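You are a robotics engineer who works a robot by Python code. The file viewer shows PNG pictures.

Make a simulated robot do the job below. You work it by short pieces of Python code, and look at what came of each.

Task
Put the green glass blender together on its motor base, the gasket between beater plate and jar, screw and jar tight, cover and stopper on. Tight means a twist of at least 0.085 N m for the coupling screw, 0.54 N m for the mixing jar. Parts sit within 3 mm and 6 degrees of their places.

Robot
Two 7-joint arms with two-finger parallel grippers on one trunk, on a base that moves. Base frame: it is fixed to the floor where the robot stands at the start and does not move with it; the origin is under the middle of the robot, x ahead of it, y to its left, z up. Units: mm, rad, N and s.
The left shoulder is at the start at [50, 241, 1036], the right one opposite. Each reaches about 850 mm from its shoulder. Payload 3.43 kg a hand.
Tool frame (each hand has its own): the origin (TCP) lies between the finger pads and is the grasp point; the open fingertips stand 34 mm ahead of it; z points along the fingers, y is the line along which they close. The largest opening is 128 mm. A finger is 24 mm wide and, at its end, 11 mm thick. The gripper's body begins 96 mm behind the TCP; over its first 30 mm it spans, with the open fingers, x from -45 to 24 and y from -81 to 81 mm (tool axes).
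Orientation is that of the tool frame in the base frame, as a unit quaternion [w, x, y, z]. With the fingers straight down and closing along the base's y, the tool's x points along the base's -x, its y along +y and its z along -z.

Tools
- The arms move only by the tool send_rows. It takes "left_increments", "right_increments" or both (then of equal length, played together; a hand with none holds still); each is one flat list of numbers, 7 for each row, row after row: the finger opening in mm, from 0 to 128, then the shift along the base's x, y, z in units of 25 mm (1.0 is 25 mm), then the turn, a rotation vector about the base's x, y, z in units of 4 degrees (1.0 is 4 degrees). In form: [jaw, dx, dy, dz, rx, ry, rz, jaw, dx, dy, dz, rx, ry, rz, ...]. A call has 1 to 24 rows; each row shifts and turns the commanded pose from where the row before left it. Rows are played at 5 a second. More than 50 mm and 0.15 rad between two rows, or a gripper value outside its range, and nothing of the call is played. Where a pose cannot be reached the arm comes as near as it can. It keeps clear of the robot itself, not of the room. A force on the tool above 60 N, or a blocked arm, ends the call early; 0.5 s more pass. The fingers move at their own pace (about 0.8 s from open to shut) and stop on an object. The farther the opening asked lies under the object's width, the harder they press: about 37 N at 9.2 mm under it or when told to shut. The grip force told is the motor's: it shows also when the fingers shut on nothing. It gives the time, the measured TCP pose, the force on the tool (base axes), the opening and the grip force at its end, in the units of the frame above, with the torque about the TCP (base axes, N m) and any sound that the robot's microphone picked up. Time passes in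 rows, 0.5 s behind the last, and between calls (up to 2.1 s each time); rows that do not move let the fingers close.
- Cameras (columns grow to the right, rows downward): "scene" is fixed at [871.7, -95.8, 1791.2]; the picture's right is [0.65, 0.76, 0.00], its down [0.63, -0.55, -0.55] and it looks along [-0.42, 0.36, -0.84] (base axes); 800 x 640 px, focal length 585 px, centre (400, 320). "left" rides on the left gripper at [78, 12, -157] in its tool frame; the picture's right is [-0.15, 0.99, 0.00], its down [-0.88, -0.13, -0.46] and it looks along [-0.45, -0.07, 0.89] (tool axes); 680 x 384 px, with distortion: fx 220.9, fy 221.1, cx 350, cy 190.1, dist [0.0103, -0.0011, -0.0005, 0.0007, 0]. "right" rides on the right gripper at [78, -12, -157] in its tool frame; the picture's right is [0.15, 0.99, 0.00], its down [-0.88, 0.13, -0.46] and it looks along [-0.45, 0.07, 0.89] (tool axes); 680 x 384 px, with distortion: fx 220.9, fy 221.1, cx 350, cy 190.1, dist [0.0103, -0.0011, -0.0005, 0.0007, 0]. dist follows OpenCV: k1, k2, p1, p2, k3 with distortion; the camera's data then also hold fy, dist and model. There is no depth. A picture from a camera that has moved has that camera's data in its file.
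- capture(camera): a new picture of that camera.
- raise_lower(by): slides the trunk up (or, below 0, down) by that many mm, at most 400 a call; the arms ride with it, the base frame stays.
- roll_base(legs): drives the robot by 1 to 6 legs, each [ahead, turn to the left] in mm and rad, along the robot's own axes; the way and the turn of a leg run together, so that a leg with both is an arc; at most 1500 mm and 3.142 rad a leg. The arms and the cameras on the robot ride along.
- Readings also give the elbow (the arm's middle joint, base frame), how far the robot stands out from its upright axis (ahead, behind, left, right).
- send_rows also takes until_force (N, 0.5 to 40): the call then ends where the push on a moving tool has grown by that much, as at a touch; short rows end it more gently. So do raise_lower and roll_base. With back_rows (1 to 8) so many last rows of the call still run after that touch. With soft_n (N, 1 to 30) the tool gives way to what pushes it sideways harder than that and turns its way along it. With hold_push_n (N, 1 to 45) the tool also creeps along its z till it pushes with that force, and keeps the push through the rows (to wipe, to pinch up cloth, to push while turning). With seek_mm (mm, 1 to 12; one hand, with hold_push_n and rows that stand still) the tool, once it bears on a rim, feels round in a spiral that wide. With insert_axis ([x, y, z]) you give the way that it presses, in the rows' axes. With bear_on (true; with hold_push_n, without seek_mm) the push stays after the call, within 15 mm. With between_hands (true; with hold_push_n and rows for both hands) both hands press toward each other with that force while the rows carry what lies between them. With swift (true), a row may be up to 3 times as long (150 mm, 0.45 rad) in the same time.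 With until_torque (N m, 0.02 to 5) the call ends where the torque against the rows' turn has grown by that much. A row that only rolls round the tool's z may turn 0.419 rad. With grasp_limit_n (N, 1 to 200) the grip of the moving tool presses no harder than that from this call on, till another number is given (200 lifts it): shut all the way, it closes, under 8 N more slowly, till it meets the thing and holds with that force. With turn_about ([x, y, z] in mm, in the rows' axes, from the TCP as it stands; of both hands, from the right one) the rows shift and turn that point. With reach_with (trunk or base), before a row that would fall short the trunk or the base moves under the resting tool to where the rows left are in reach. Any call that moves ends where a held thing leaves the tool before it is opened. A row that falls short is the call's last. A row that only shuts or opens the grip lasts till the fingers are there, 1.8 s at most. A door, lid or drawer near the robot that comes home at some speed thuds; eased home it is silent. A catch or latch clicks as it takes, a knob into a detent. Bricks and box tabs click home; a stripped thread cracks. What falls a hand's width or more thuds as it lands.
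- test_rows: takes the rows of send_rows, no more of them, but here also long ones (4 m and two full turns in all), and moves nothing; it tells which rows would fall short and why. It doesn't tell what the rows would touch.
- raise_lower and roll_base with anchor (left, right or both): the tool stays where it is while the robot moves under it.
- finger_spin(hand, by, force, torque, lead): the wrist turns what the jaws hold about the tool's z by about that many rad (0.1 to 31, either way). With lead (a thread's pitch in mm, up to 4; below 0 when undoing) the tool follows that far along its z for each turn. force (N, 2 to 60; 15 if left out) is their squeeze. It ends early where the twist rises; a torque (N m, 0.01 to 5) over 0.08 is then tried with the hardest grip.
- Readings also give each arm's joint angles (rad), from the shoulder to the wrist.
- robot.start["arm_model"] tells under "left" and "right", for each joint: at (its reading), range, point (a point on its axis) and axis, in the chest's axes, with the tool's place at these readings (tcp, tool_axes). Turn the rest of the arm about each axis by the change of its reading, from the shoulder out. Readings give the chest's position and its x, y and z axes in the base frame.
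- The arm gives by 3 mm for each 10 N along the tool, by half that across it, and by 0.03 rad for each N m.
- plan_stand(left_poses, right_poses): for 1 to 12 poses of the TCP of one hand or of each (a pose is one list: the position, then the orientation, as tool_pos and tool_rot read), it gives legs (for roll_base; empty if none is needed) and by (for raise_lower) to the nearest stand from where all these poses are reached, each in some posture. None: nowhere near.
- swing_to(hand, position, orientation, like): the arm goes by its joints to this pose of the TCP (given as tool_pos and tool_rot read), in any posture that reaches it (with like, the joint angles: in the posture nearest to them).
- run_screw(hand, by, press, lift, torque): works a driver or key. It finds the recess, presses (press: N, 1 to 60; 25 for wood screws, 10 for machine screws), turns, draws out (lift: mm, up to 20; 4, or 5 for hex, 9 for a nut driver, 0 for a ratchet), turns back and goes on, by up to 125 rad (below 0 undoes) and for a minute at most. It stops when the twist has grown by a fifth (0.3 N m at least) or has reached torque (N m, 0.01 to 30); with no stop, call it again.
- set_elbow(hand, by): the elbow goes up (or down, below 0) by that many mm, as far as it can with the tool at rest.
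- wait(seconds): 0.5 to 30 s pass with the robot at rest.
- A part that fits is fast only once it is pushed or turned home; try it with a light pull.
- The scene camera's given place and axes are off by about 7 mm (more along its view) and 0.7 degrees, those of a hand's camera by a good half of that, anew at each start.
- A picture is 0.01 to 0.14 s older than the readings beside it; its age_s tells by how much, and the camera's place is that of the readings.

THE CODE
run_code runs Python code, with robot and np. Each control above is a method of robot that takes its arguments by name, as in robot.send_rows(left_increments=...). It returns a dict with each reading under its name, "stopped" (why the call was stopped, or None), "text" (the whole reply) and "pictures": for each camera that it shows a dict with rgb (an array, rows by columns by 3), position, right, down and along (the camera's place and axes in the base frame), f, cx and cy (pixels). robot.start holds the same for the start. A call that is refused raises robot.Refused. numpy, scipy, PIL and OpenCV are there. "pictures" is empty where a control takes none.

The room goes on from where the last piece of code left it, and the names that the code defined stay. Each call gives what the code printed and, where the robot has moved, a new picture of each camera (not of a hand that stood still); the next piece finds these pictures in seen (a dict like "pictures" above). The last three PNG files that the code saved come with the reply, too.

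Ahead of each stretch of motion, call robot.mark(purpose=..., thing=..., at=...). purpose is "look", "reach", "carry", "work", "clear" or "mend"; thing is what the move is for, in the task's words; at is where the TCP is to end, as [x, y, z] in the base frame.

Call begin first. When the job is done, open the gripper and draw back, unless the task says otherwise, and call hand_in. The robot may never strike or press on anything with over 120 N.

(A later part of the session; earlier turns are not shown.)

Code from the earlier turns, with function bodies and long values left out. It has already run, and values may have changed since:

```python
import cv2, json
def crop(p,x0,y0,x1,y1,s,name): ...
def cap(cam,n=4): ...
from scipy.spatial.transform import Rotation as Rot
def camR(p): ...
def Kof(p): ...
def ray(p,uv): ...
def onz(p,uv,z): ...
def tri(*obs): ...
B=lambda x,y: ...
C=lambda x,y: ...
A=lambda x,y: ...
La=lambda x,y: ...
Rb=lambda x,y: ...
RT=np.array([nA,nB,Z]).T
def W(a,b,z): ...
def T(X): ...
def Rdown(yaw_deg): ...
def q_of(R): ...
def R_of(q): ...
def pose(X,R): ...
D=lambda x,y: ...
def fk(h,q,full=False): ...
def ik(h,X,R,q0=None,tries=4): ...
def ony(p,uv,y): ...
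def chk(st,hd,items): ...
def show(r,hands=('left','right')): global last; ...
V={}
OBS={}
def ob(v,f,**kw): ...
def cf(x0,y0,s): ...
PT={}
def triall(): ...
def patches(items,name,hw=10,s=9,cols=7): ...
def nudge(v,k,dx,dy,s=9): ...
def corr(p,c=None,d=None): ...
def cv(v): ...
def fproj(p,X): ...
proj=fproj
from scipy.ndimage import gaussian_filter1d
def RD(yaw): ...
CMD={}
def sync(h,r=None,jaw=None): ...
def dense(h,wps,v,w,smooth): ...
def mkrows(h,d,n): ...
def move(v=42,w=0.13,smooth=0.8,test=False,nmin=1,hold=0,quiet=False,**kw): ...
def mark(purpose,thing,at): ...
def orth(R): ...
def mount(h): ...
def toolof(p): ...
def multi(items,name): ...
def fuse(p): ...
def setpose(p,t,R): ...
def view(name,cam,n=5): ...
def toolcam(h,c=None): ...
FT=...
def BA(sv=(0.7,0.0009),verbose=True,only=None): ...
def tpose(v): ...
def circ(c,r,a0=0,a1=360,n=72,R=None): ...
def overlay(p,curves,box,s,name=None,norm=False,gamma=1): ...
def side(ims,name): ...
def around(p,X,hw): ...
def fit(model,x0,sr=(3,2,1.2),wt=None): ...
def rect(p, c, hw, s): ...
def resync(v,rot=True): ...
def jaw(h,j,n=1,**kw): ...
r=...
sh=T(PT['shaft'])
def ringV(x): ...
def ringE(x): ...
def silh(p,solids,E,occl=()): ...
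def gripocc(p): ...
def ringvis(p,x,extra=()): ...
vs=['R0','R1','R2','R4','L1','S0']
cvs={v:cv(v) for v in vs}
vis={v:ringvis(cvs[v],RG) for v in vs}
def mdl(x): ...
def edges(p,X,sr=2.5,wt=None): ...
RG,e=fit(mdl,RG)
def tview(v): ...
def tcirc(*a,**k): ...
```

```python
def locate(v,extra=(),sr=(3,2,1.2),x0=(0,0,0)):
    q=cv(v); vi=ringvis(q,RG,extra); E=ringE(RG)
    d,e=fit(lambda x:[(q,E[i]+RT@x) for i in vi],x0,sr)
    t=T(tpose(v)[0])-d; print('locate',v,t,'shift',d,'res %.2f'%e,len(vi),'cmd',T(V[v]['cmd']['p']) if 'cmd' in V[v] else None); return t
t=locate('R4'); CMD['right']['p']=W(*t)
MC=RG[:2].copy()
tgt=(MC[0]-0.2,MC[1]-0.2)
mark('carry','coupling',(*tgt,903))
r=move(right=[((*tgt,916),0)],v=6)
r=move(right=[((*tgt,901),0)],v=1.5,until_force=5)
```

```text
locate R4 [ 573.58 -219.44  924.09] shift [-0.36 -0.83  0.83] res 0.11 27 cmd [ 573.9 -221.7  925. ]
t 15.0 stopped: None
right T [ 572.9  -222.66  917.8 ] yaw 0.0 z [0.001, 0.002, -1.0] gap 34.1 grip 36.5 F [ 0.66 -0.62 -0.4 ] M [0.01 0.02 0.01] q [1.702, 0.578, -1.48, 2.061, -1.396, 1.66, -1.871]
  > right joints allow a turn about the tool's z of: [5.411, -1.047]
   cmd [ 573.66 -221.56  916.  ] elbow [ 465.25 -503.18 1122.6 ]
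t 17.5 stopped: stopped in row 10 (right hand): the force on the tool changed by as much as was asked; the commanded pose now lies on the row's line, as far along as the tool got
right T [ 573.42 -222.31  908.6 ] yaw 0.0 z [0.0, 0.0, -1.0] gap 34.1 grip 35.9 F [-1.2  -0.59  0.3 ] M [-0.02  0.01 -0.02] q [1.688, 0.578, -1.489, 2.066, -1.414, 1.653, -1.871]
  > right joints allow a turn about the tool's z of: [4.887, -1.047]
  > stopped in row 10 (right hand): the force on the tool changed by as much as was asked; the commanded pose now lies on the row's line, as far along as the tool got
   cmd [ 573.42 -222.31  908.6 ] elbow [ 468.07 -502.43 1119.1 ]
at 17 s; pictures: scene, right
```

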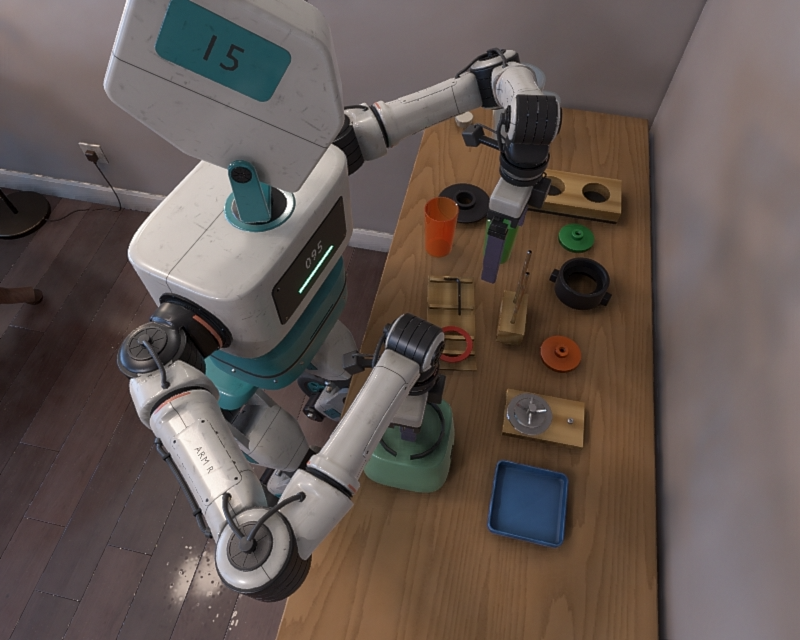

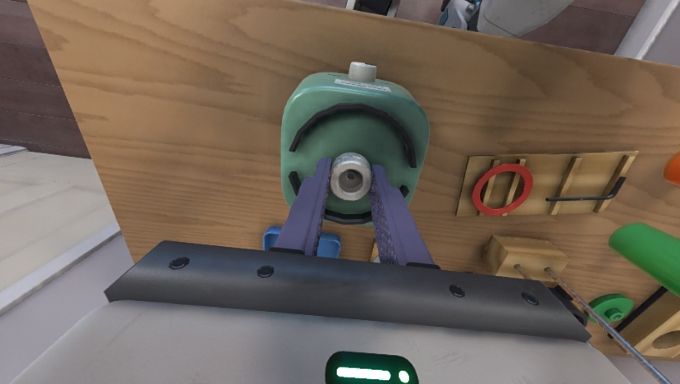

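```python
view('R5','right'); t=locate('R5')
q=tview('R5'); print(fit(lambda x:[(q,tcirc([x[0],x[1],17],x[2],110,250)),(q,tcirc([x[0],x[1],x[3]],x[2],-55,55))],[0,0,18,40]))
view('L3','left')
side([overlay(cv('R5'),[],(310,140,395,215),8),overlay(cv('L3'),[circ([*MC,862],18),circ([*MC,868],18)],(110,105,195,185),8)],'a.png')
```

```text
locate R5 [ 574.83 -222.51  908.85] shift [-1.17  0.36  0.36] res 0.09 27 cmd [ 573.42 -222.31  908.6 ]
(array([-0.12,  0.21, 18.  , 40.24]), 0.10218499445174509)
at 17 s; pictures: a.png
```

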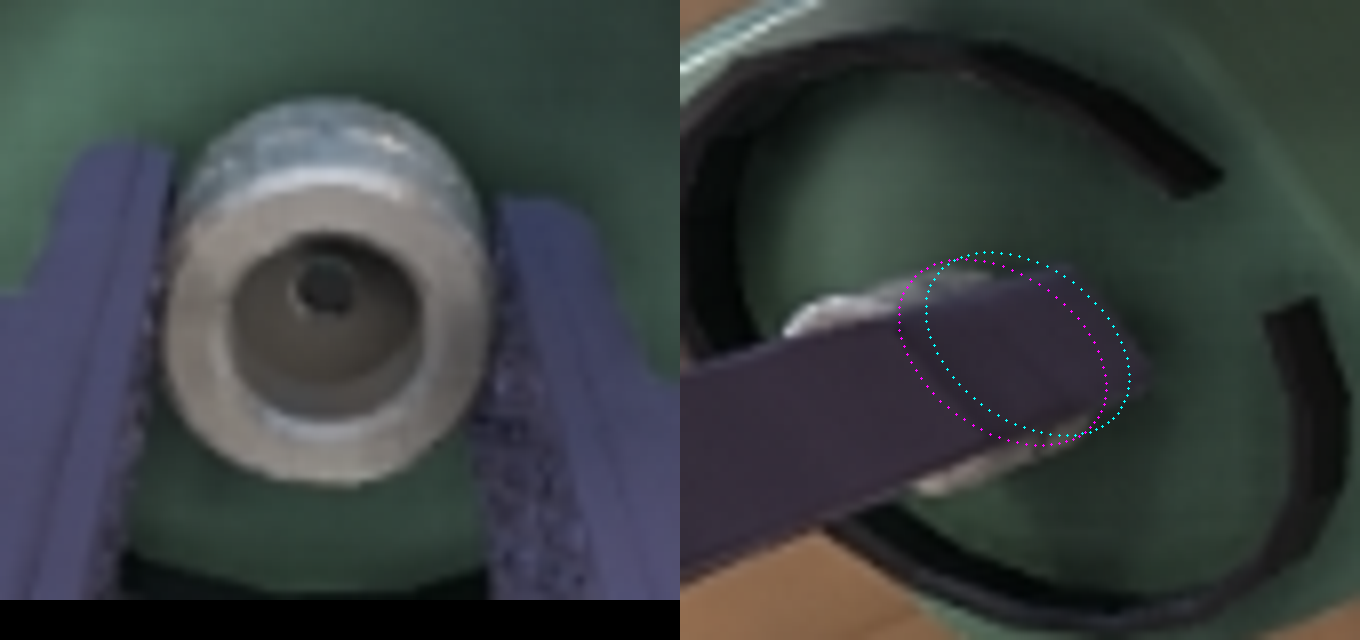

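```python
CMD['right']['p']=W(*t); CMD['right']['R']=RD(0)
def push(h,f,n=5,shift=(0,0,0),yaw=0,**kw):
    row=[float(CMD[h]['j'])]+[float(x) for x in W(*shift)/25/n]+[0,0,yaw/4/n]
    r=robot.send_rows(**{h+'_increments':row*n},hold_push_n=f,**kw); sync(h,r); show(r,(h,)); return r
mark('work','coupling',(*tgt,903))
r=move(right=[((tgt[0]+0.1,tgt[1],909),0)],v=1.5)
r=push('right',6,n=6,grasp_limit_n=20)
view('R6','right'); t=locate('R6')
```

```text
t 17.9 stopped: None
right T [ 574.37 -220.89  910.1 ] yaw 0.0 z [0.0, 0.0, -1.0] gap 34.1 grip 36.0 F [ 0.44 -0.08 -0.2 ] M [ 0.02 -0.01 -0.02] q [1.688, 0.576, -1.489, 2.07, -1.414, 1.651, -1.864]
  > right joints allow a turn about the tool's z of: [4.887, -1.047]
   cmd [ 573.76 -221.56  909.  ] elbow [ 468.07 -502.43 1119.1 ]
t 19.3 stopped: None
right T [ 574.82 -221.61  908.3 ] yaw -0.2 z [0.006, -0.0, -1.0] gap 34.7 grip 19.3 F [1.2  0.09 6.9 ] M [-0.03 -0.06  0.03] q [1.686, 0.578, -1.489, 2.073, -1.421, 1.649, -1.862]
  > right joints allow a turn about the tool's z of: [4.887, -1.047]
locate R6 [ 574.19 -221.45  907.86] shift [-0.36 -0.03  0.44] res 0.10 27 cmd [ 574.82 -221.61  908.3 ]
at 19 s; pictures: scene
```

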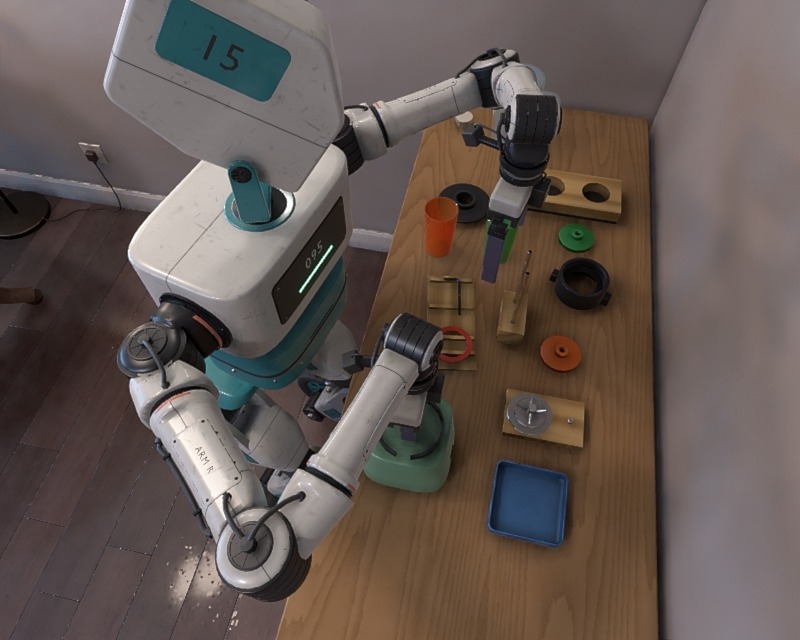

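```python
r=push('right',6,n=24,yaw=-60,until_torque=0.18)
view('R7','right'); t=locate('R7')
```

```text
t 24.5 stopped: stopped in row 24 (right hand): the torque grew by the amount asked; the commanded pose is now the measured one
right T [ 573.7  -221.77  899.5 ] yaw -55.5 z [-0.0, -0.003, -1.0] gap 34.7 grip 19.5 F [ 0.44 -0.58 -0.9 ] M [0.01 0.01 0.11] q [1.695, 0.579, -1.525, 2.077, -1.426, 1.623, -0.901]
  > right joints allow a turn about the tool's z of: [4.363, -2.094]
  > stopped in row 24 (right hand): the torque grew by the amount asked; the commanded pose is now the measured one
locate R7 [ 574.03 -221.65  899.9 ] shift [-0.65 -1.2   0.03] res 0.09 24 cmd [ 573.7  -221.77  899.5 ]
at 25 s; pictures: scene, right
```

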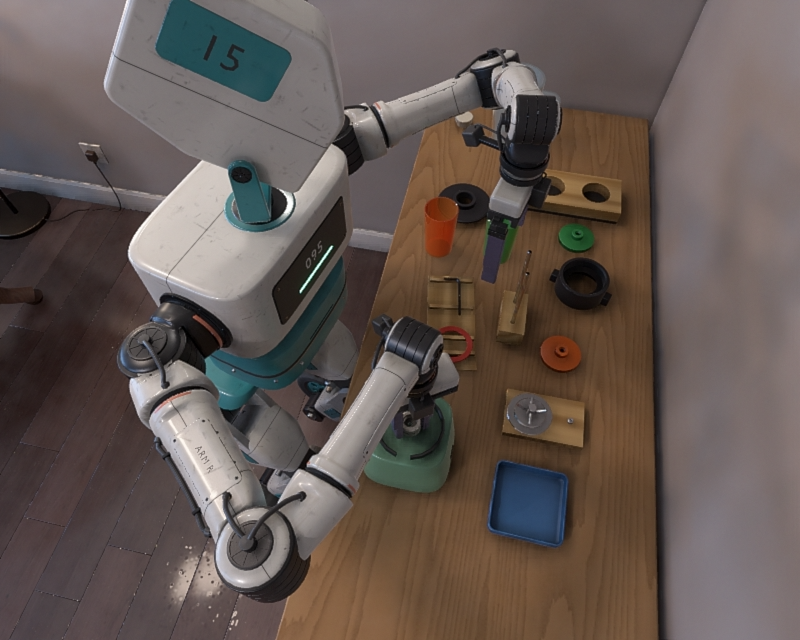

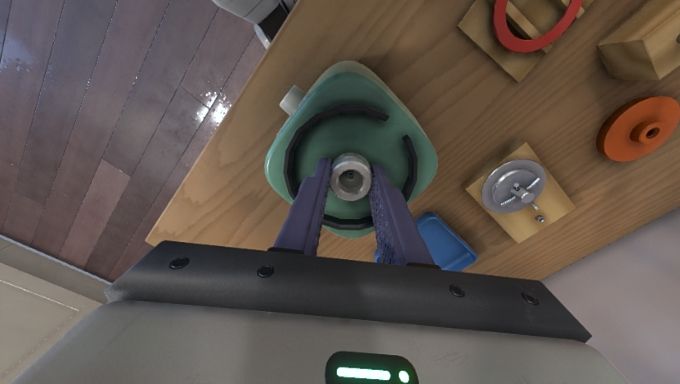

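```python
r=push('right',14,n=5,yaw=0.6)
view('R8','right'); t=locate('R8')
q=tview('R8'); print(fit(lambda x:[(q,tcirc([x[0],x[1],17],x[2],110,250)),(q,tcirc([x[0],x[1],x[3]],x[2],-55,55))],[0,0,18,40]))
side([overlay(cv('R8'),[],(310,140,395,215),7),overlay(cv('R8'),[],(460,135,585,250),7)],'a.png')
```

```text
t 25.7 stopped: None
right T [ 573.64 -221.85  899.4 ] yaw -54.9 z [0.003, 0.003, -1.0] gap 34.7 grip 19.5 F [-1.62 -3.79 15.3 ] M [0.11 0.13 0.03] q [1.691, 0.583, -1.524, 2.077, -1.429, 1.621, -0.913]
  > right joints allow a turn about the tool's z of: [4.363, -2.094]
locate R8 [ 574.05 -221.79  899.79] shift [-0.48 -0.59 -0.33] res 0.09 23 cmd [ 573.64 -221.85  899.4 ]
(array([-0.29,  0.1 , 18.17, 39.34]), 0.10383442735282061)
at 26 s; pictures: scene, a.png
```

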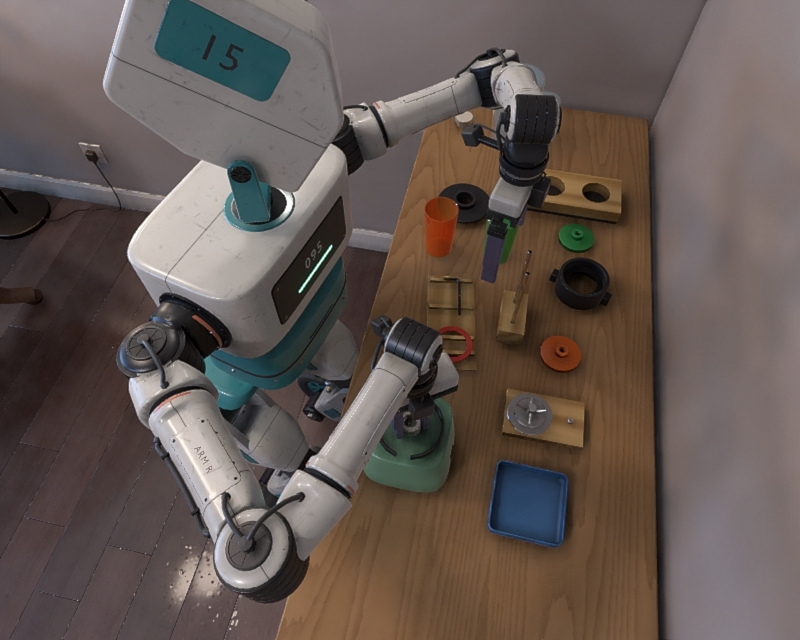

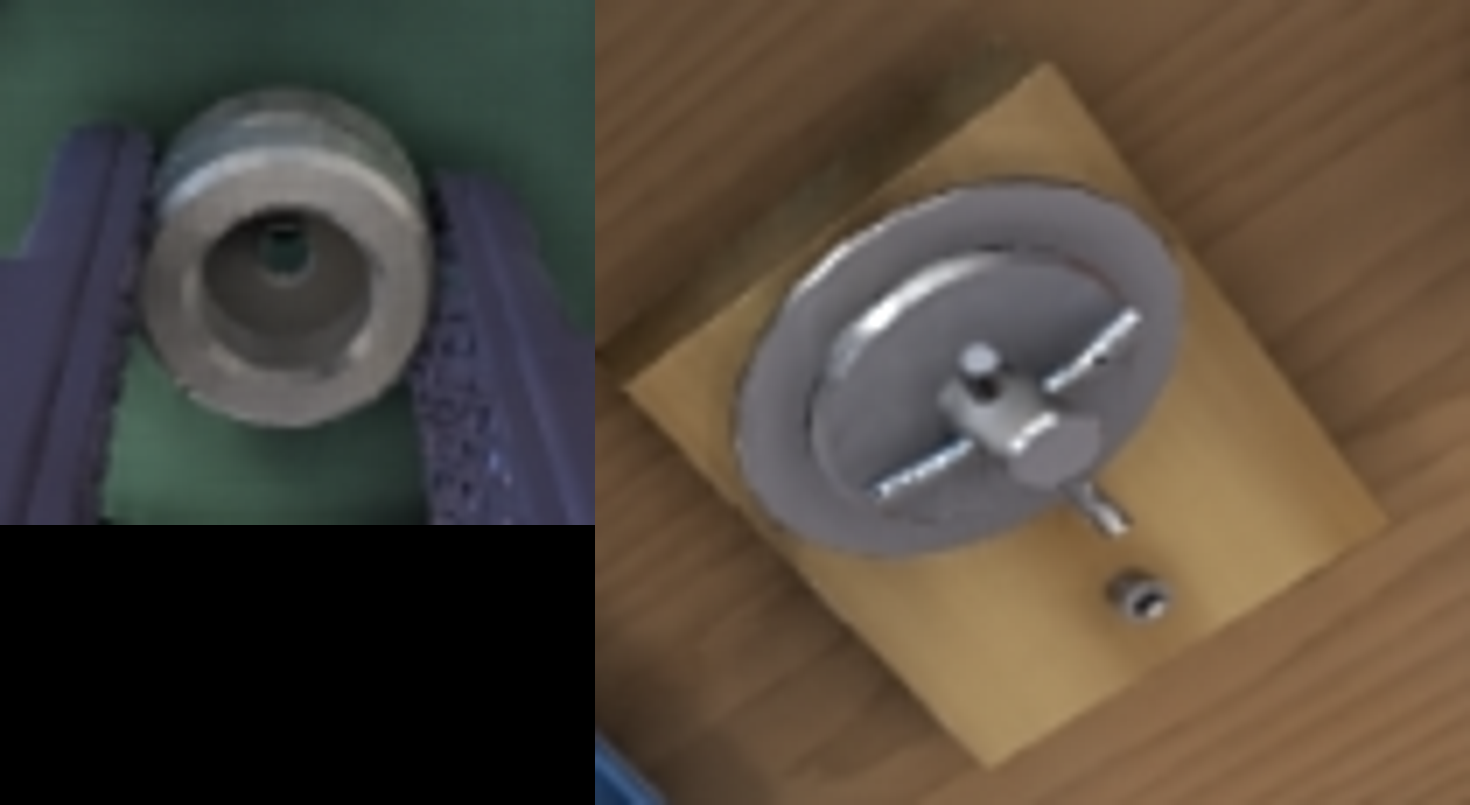

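```python
def ringobs(v,extra=()):
    q=cv(v); vi=ringvis(q,RG,extra); E=ringE(RG); c=W(*RG[:2],868)
    tr=lambda X,x:(X-c)@cv2.Rodrigues(np.array([0,0,x[3]/60]))[0].T+c+RT@x[:3]
    d,e=fit(lambda x:[(q,tr(E[i],x)) for i in vi],[0,0,0,0])
    for i,(da,db) in enumerate([(50,0),(0,50),(-50,0),(0,-50)]):
        uv=proj(q,tr(c+W(da,db,0),d))[0]
        if 0<uv[0]<680 and 0<uv[1]<q['rgb'].shape[0]: OBS[(v,'g%d'%i)]=uv
for v in ('R1','R2','R4','R6','R8','L1','S0'): ringobs(v)
for k in [k for k in OBS if k[1] in ('r1','r2','r3','r4','r5')]: del OBS[k]
ob('R8',cf(460-595/7,135,7),blk1=(1049,62),blk2=(1390,520),blk3=(990,772),blk4=(622,386),screw=(1146,602),hub=(1054,452))
mark('clear','coupling',(562,-420,930))
r=move(right=[((574,-221.6,902),None,52)],nmin=3,hold=1,quiet=True)
r=move(right=[((574,-225,960),-45,52),((562,-420,930),0,30)],left=[((800,-80,1020),0,40),((855,-111.3,900),0,20)],test=True)
mark('reach','coupling screw',(855,-111.3,900))
r=move(right=[((574,-225,960),-45,52),((562,-420,930),0,30)],left=[((800,-80,1020),0,40),((855,-111.3,900),0,20)])
view('L4','left'); view('R9','right')
crop(V['L4'],290,60,420,200,7,'a.png')
crop(V['L4'],460,20,680,240,5,'b.png')
```

```text
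t 26.9 stopped: None
  > right joints allow a turn about the tool's z of: [4.538, -2.094]
every row is in reach
t 29.7 stopped: None
left T [ 853.31 -110.05  899.  ] yaw 0.0 z [-0.003, -0.001, -1.0] gap 21.2 grip 0.0 F [ 0.16 -0.62  0.2 ] M [-0.01 -0.02  0.01] q [1.702, 0.079, -1.674, 0.747, -1.412, 1.602, -2.248]
right T [ 561.78 -419.49  922.7 ] yaw 0.0 z [0.008, -0.009, -1.0] gap 29.5 grip 0.0 F [-0.5 -0.5  0.1] M [-0.   -0.04 -0.03] q [1.634, 1.138, -1.386, 2.049, -1.447, 1.772, -2.445]
  > left joints allow a turn about the tool's z of: [0.698, -5.236]
  > right joints allow a turn about the tool's z of: [5.411, -0.524]
   cmd [ 855.  -111.3  900. ] elbow [ 651.11  111.9  1123.9 ]
   cmd [ 562. -420.  930.] elbow [ 320.85 -591.26 1098.2 ]
at 30 s; pictures: scene, right, left, a.png, b.png
```

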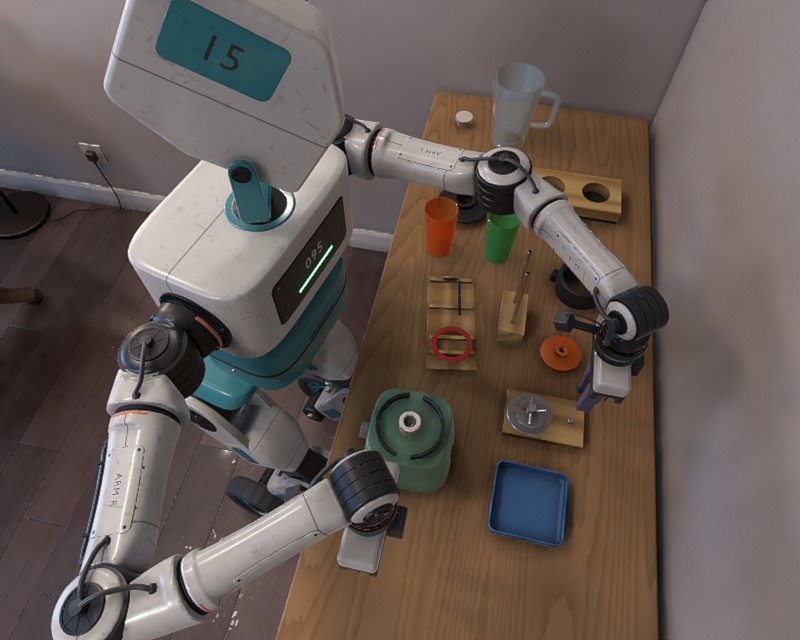

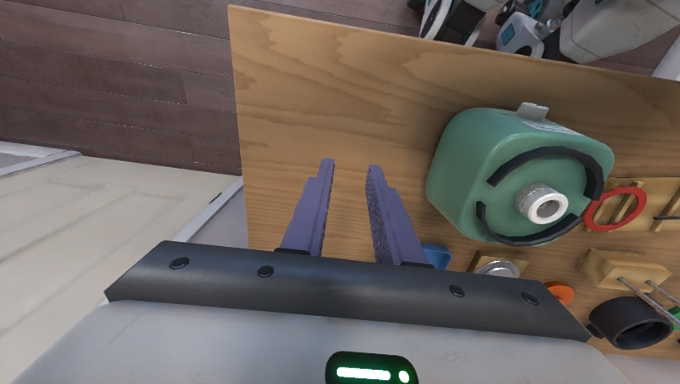

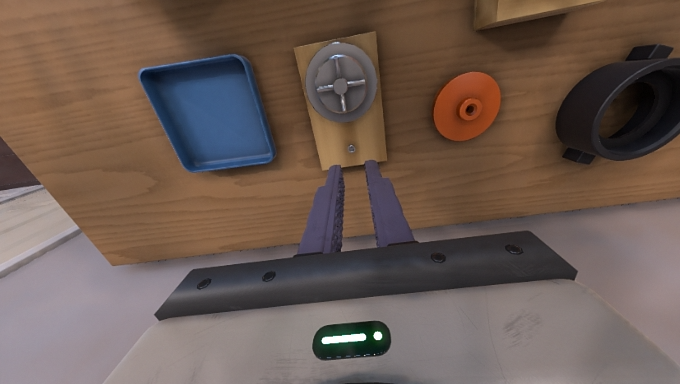

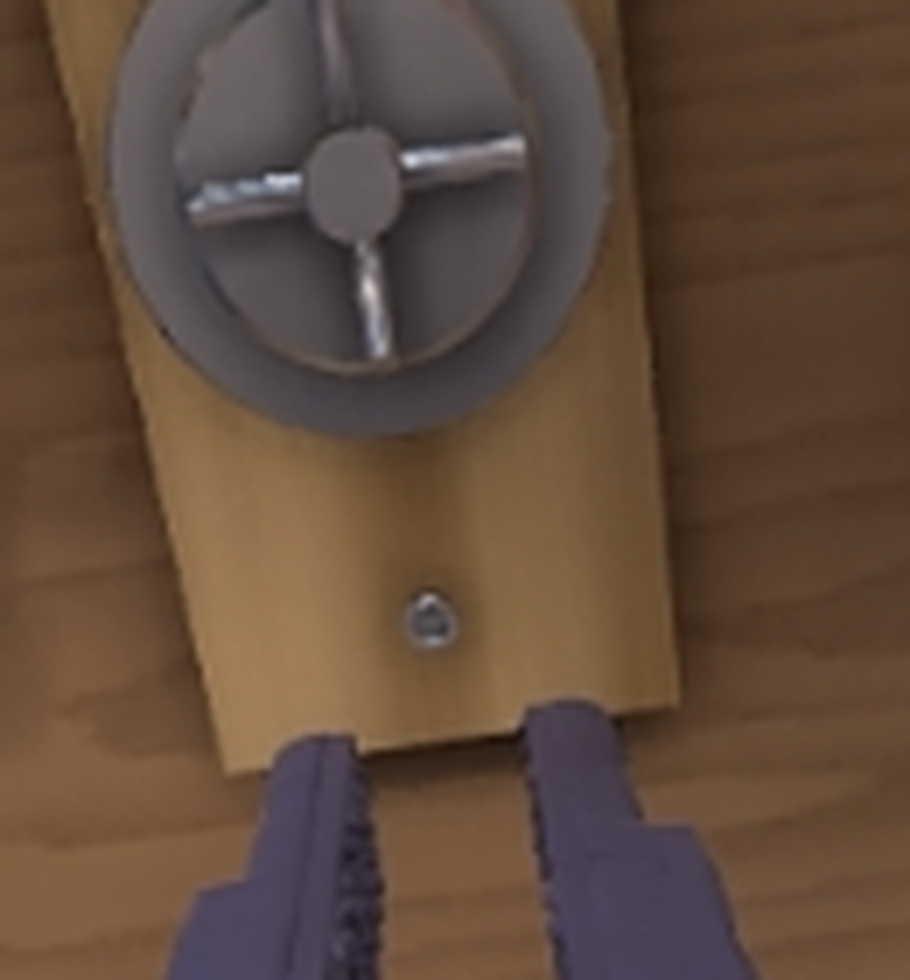

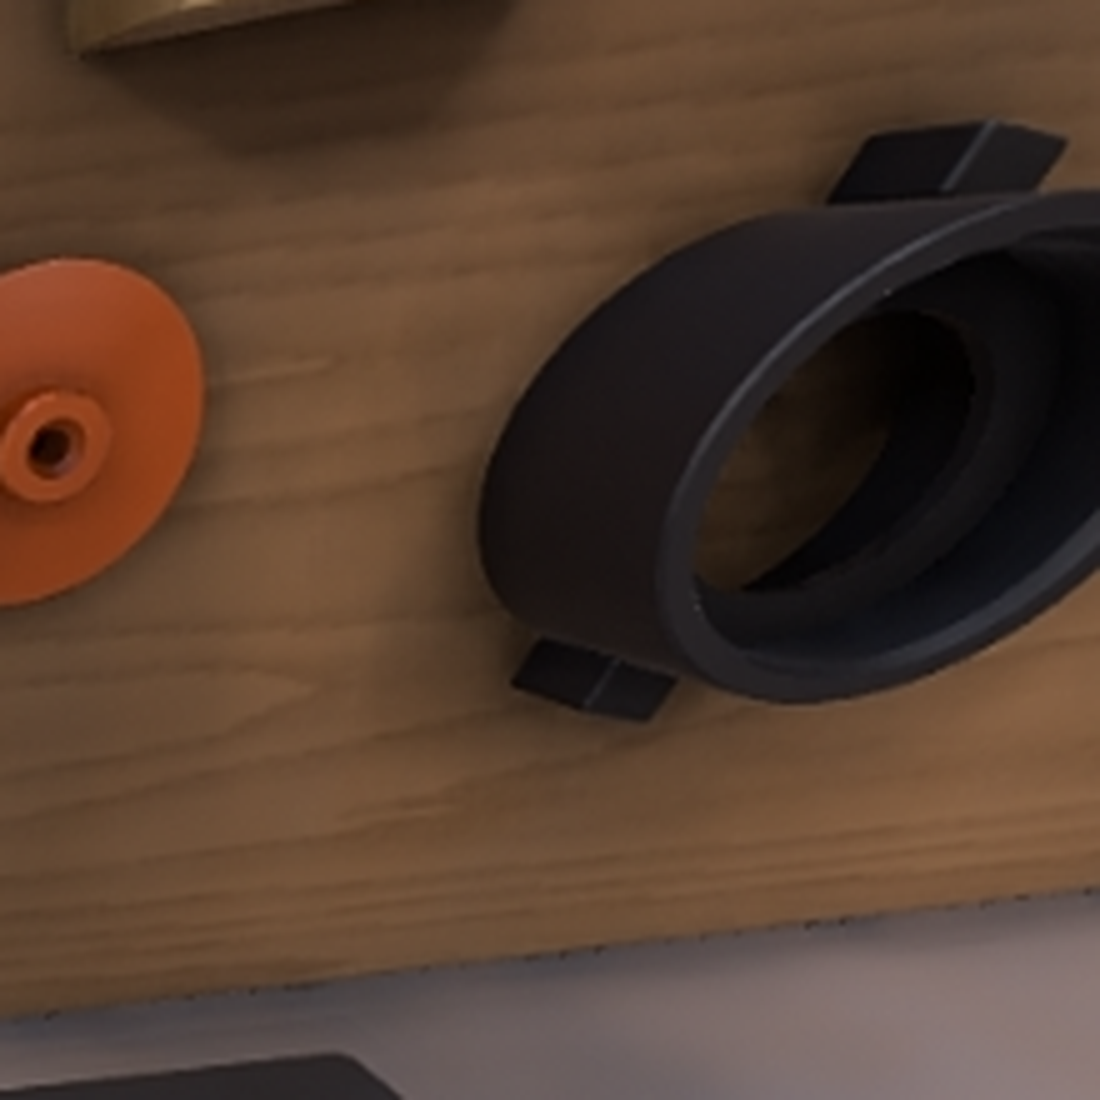

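```python
ringobs('R9')
ob('L4',cf(290,60,7),screw=(431,624),hub=(354,184),blk2=(682,708),blk3=(227,777))
ob('L4',cf(460,20,5),olid=(52,445))
OBS[('L4','blk1')]=np.array([376.3,31.3]); OBS[('L4','blk4')]=np.array([293.2,47.0]); OBS[('R8','olid')]=np.array([653.2,133.0])
FT['left']+=[((12,-10.5,34),(290+357/7,60+736/7)),((12,10.5,34),(290+524/7,60+710/7))]
BA(only=['screw','hub','blk1','blk2','blk3','blk4','L4','R8','R9','g0','g1','g2','g3','shaft'])
patches([(v,k,uv) for (v,k),uv in OBS.items() if v in ('L4','R8') and k[0]!='g'],'a.png')
print(T(tpose('L4')[0]),T(tpose('R9')[0]))
```

```text
scene [ 2.16 -1.48  7.08  8.1   2.05  5.3 ] +- [2.24 2.24 1.55 2.11 2.09 1.67]
left [ -5.09   0.07  -2.03 -10.48  -3.96  -3.59] +- [0.54 0.51 0.69 1.98 2.02 1.54]
right [-1.05 -1.98  7.07 -0.83 -3.17 -4.58] +- [0.39 0.46 0.65 2.02 1.59 1.22]
L4 [ 0.06  0.33 -0.29  0.04 -0.65  0.61] rms 1.02 [('olid', 2.6)]
R8 [ 0.44 -0.17 -0.06  0.16  0.05 -0.04] rms 0.51 [('olid', 1.3)]
R9 [-0.34  0.32 -0.14  0.13 -0.01 -0.08] rms 0.12 []
S0 [ 0. -0.  0.  0.  0.  0.] rms 0.51 [('olid', 1.9)]
blk1 [733.31 -68.8  774.17] [0.53 0.55 0.96]
blk2 [879.03 -66.64 773.57] [0.67 0.74 1.14]
blk3 [ 880.19 -156.68  774.05] [0.66 0.64 1.03]
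blk4 [ 734.11 -159.19  773.39] [0.52 0.52 0.96]
g0 [ 623.29 -221.28  868.12] [0.38 0.4  0.7 ]
g1 [ 573.32 -171.6   868.34] [0.37 0.4  0.72]
g2 [ 523.6  -221.42  868.29] [0.37 0.38 0.72]
g3 [ 573.54 -271.17  868.02] [0.38 0.38 0.7 ]
hub [ 779.21 -113.3   804.16] [0.53 0.53 0.89]
screw [ 854.12 -112.14  778.85] [0.63 0.64 1.03]
shaft [ 573.35 -221.64  871.32] [0.39 0.43 0.71]
[ 853.73 -110.2   900.95] [ 561.79 -420.36  923.22]
at 30 s; pictures: a.png
```

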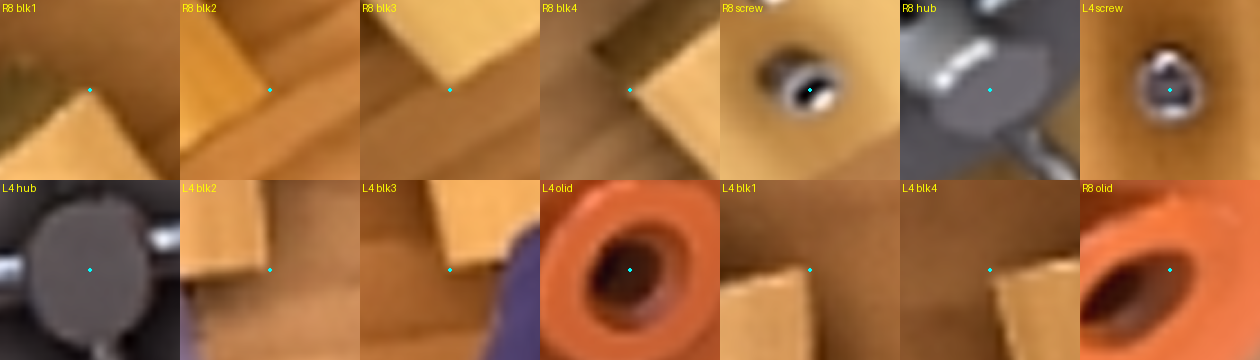

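```python
nudge('R8','olid',-34,19); nudge('L4','olid',4,1); nudge('L4','blk1',-2,-3); nudge('L4','blk4',3,4); nudge('L4','blk2',-2,-2); nudge('L4','blk3',-2,-2); nudge('R8','blk4',3,0)
BA(only=['screw','hub','blk2','blk3','L4','R8','shaft','g0','g2'])
resync('L4')
sp=T(PT['screw'])
mark('reach','coupling screw',(sp[0],sp[1],809))
r=move(left=[((sp[0],sp[1],818),0,16)],v=30)
view('L5','left')
q=cv('L5'); overlay(q,[circ(sp,4.25,n=20),PT['blk2'],PT['blk3'],circ(T(PT['hub']),7,n=20)],(290,130,410,220),10,'a.png')
```

```text
scene [ 2.39 -1.53  7.45  8.16  2.29  5.09] +- [2.23 2.23 1.54 2.11 2.07 1.65]
left [ -4.8   -0.03  -1.85 -10.21  -2.76  -3.5 ] +- [0.52 0.5  0.68 1.96 1.95 1.52]
right [-1.09 -1.86  6.93 -1.29 -3.3  -4.59] +- [0.39 0.46 0.64 2.   1.58 1.22]
L4 [ 0.08  0.19 -0.04  0.05 -0.39  0.48] rms 0.21 []
R8 [ 0.31 -0.09 -0.16 -0.02 -0.06  0.06] rms 0.32 []
blk2 [878.57 -66.94 774.  ] [0.66 0.72 1.12]
blk3 [ 879.76 -156.83  774.4 ] [0.65 0.64 1.01]
g0 [ 623.21 -221.33  868.31] [0.38 0.39 0.7 ]
g2 [ 523.53 -221.47  868.51] [0.37 0.38 0.71]
hub [ 779.18 -113.3   804.31] [0.52 0.52 0.88]
screw [ 853.93 -112.2   779.1 ] [0.62 0.63 1.01]
shaft [ 573.28 -221.68  871.52] [0.39 0.43 0.7 ]
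resync [-1.28  1.08  0.66] [-1.82  2.3   2.18]
t 31.6 stopped: None
left T [ 854.74 -112.64  817.9 ] yaw 0.2 z [0.004, -0.001, -1.0] gap 15.2 grip 0.1 F [-0.5  0.  -0.2] M [-0.02  0.01  0.01] q [1.571, 0.07, -1.717, 0.749, -1.468, 1.468, -2.239]
  > left joints allow a turn about the tool's z of: [0.698, -5.236]
   cmd [ 853.93 -112.2   818.  ] elbow [ 651.48  109.24 1080.4 ]
at 32 s; pictures: scene, left, a.png
```

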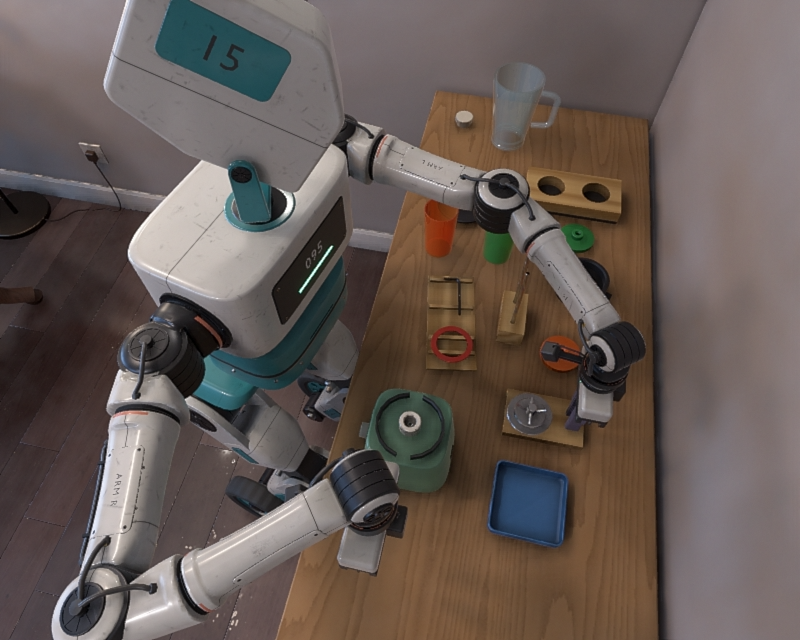

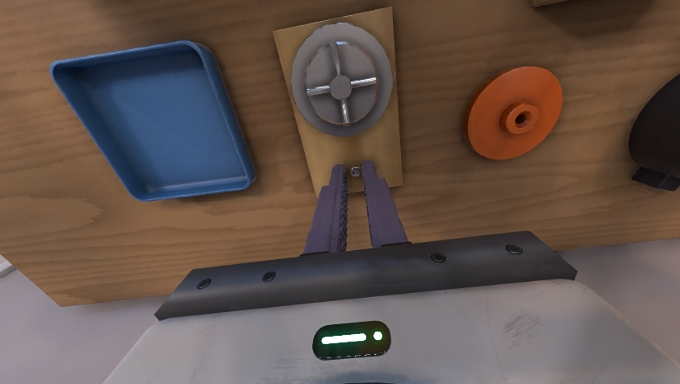

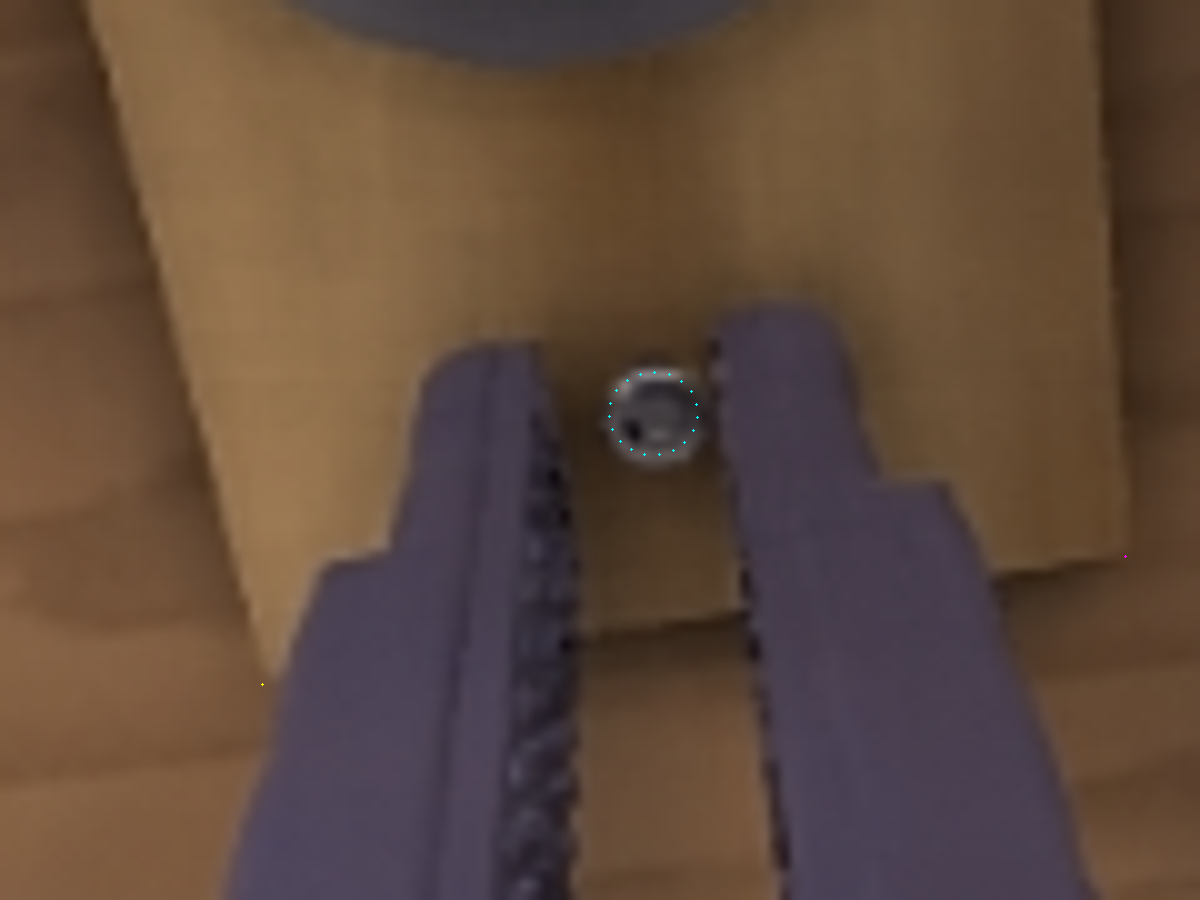

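```python
ob('L5',cf(290,130,10),screw=(655,419),blk2=(1130,555))
q=cv('L5'); hb=T(PT['hub']); x,e=fit(lambda x:[(q,circ([x[0],x[1],hb[2]],x[2]))],[hb[0],hb[1],7]); print(x,e); OBS[('L5','hub')]=proj(q,W(x[0],x[1],hb[2]))[0]
t=T(tpose('L5')[0]); s5=T(onz(q,OBS[('L5','screw')],779.1)); print(t,s5)
CMD['left']['p']=W(*t)
r=move(left=[((s5[0],s5[1],812),0,16)],v=4,quiet=True)
r=move(left=[((s5[0],s5[1],805),0,16)],v=1,until_force=3)
view('L6','left'); q=cv('L6'); overlay(q,[circ(sp,4.25,n=20),PT['blk2'],PT['blk3']],(290,130,410,220),10,'a.png')
print(T(tpose('L6')[0]))
```

```text
[ 779.29 -113.12    7.98] 0.08964521366075512
[ 854.52 -113.39  818.35] [ 854.45 -112.14  779.1 ]
t 32.5 stopped: None
  > left joints allow a turn about the tool's z of: [0.698, -5.236]
t 34.3 stopped: stopped in row 6 (left hand): the force on the tool changed by as much as was asked; the commanded pose now lies on the row's line, as far along as the tool got
left T [ 853.52 -112.09  810.2 ] yaw 0.0 z [0.005, 0.003, -1.0] gap 15.2 grip 0.0 F [ 0.04 -0.28  0.5 ] M [-0.02  0.03 -0.03] q [1.559, 0.073, -1.721, 0.752, -1.473, 1.456, -2.239]
  > left joints allow a turn about the tool's z of: [0.698, -5.236]
  > stopped in row 6 (left hand): the force on the tool changed by as much as was asked; the commanded pose now lies on the row's line, as far along as the tool got
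   cmd [ 853.52 -112.09  810.2 ] elbow [ 650.74  108.42 1077.8 ]
[ 853.56 -111.77  810.79]
at 34 s; pictures: scene, left, a.png
```

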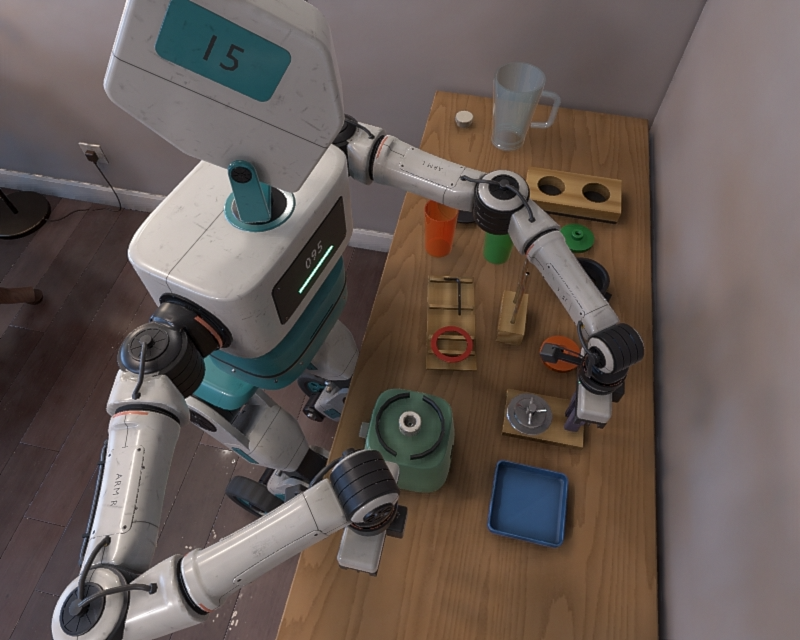

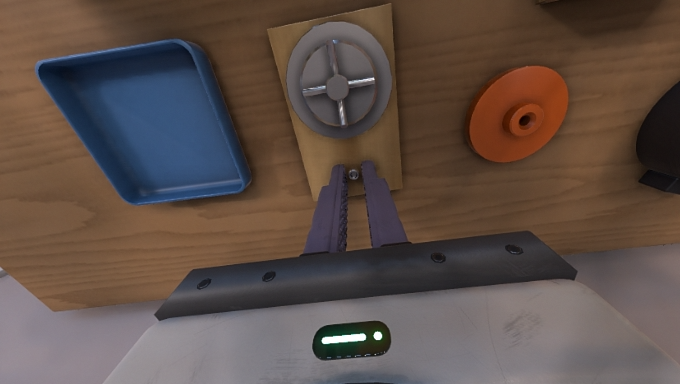

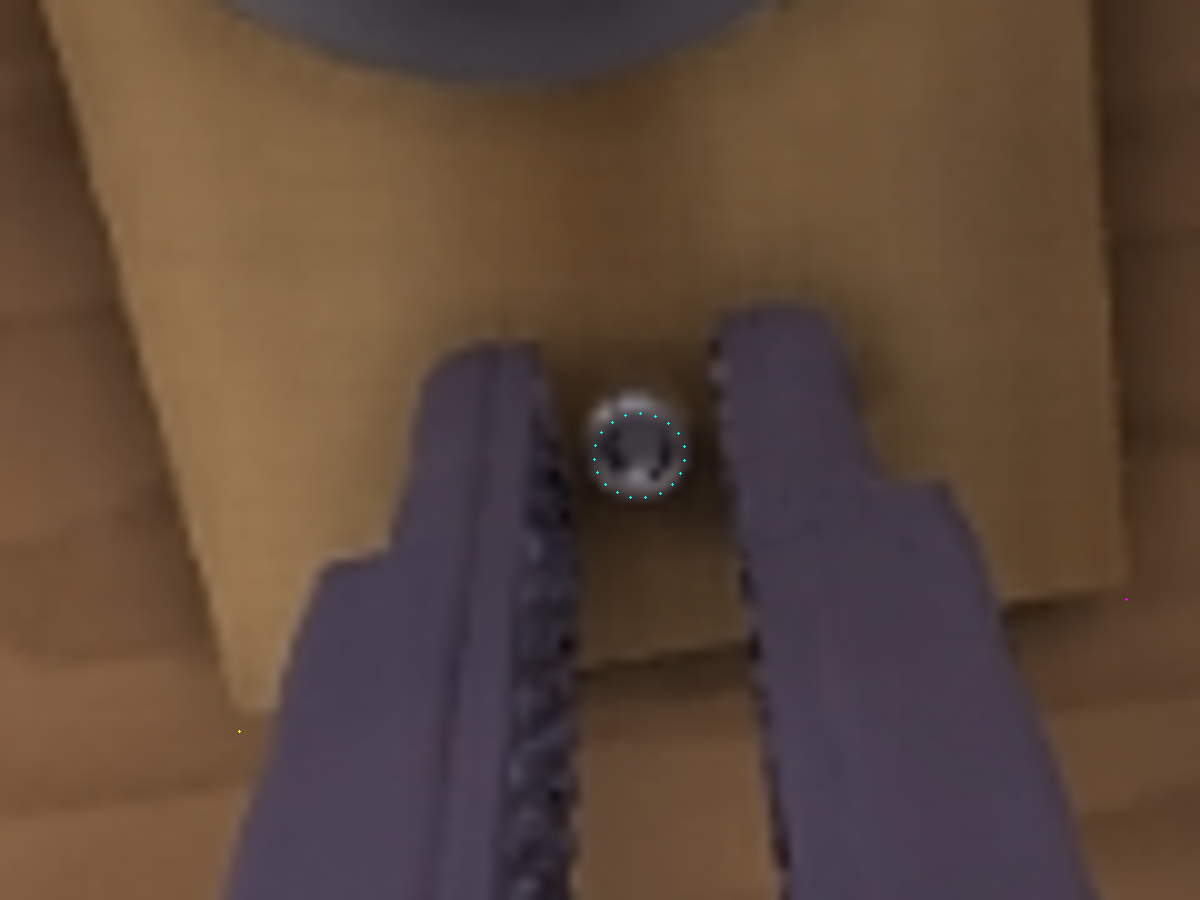

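```python
CMD['left']['p']=W(854.3,-112.1,809.8); CMD['left']['R']=RD(0)
r=jaw('left',0,grasp_limit_n=20)
view('L7','left')
if r['left_finger_gap']>4:
    mark('carry','coupling screw',(854.3,-112.1,850))
    r=move(left=[((854.3,-112.1,850),0)],v=8)
    view('L8','left'); view('S8','scene')
    side([overlay(cv(v),[],(325,140,385,200),10) for v in ('L7','L8')],'a.png')
    overlay(cv('S8'),[],(545,390,605,450),14,'b.png')
```

```text
t 35.2 stopped: None
left T [ 853.52 -112.09  810.3 ] yaw 0.0 z [0.005, 0.003, -1.0] gap 9.1 grip 18.4 F [-0.55 -1.22  0.3 ] M [0.01 0.01 0.02] q [1.559, 0.075, -1.721, 0.752, -1.473, 1.456, -2.239]
  > left joints allow a turn about the tool's z of: [0.698, -5.236]
t 37.1 stopped: None
left T [ 854.45 -111.04  850.7 ] yaw 0.0 z [0.005, 0.003, -1.0] gap 9.1 grip 18.3 F [-0.42 -0.06 -0.4 ] M [-0.01  0.01  0.  ] q [1.623, 0.086, -1.696, 0.771, -1.452, 1.522, -2.232]
  > left joints allow a turn about the tool's z of: [0.698, -5.236]
   cmd [ 854.3 -112.1  850. ] elbow [ 653.62  112.39 1095.8 ]
at 37 s; pictures: scene, left, a.png, b.png
```

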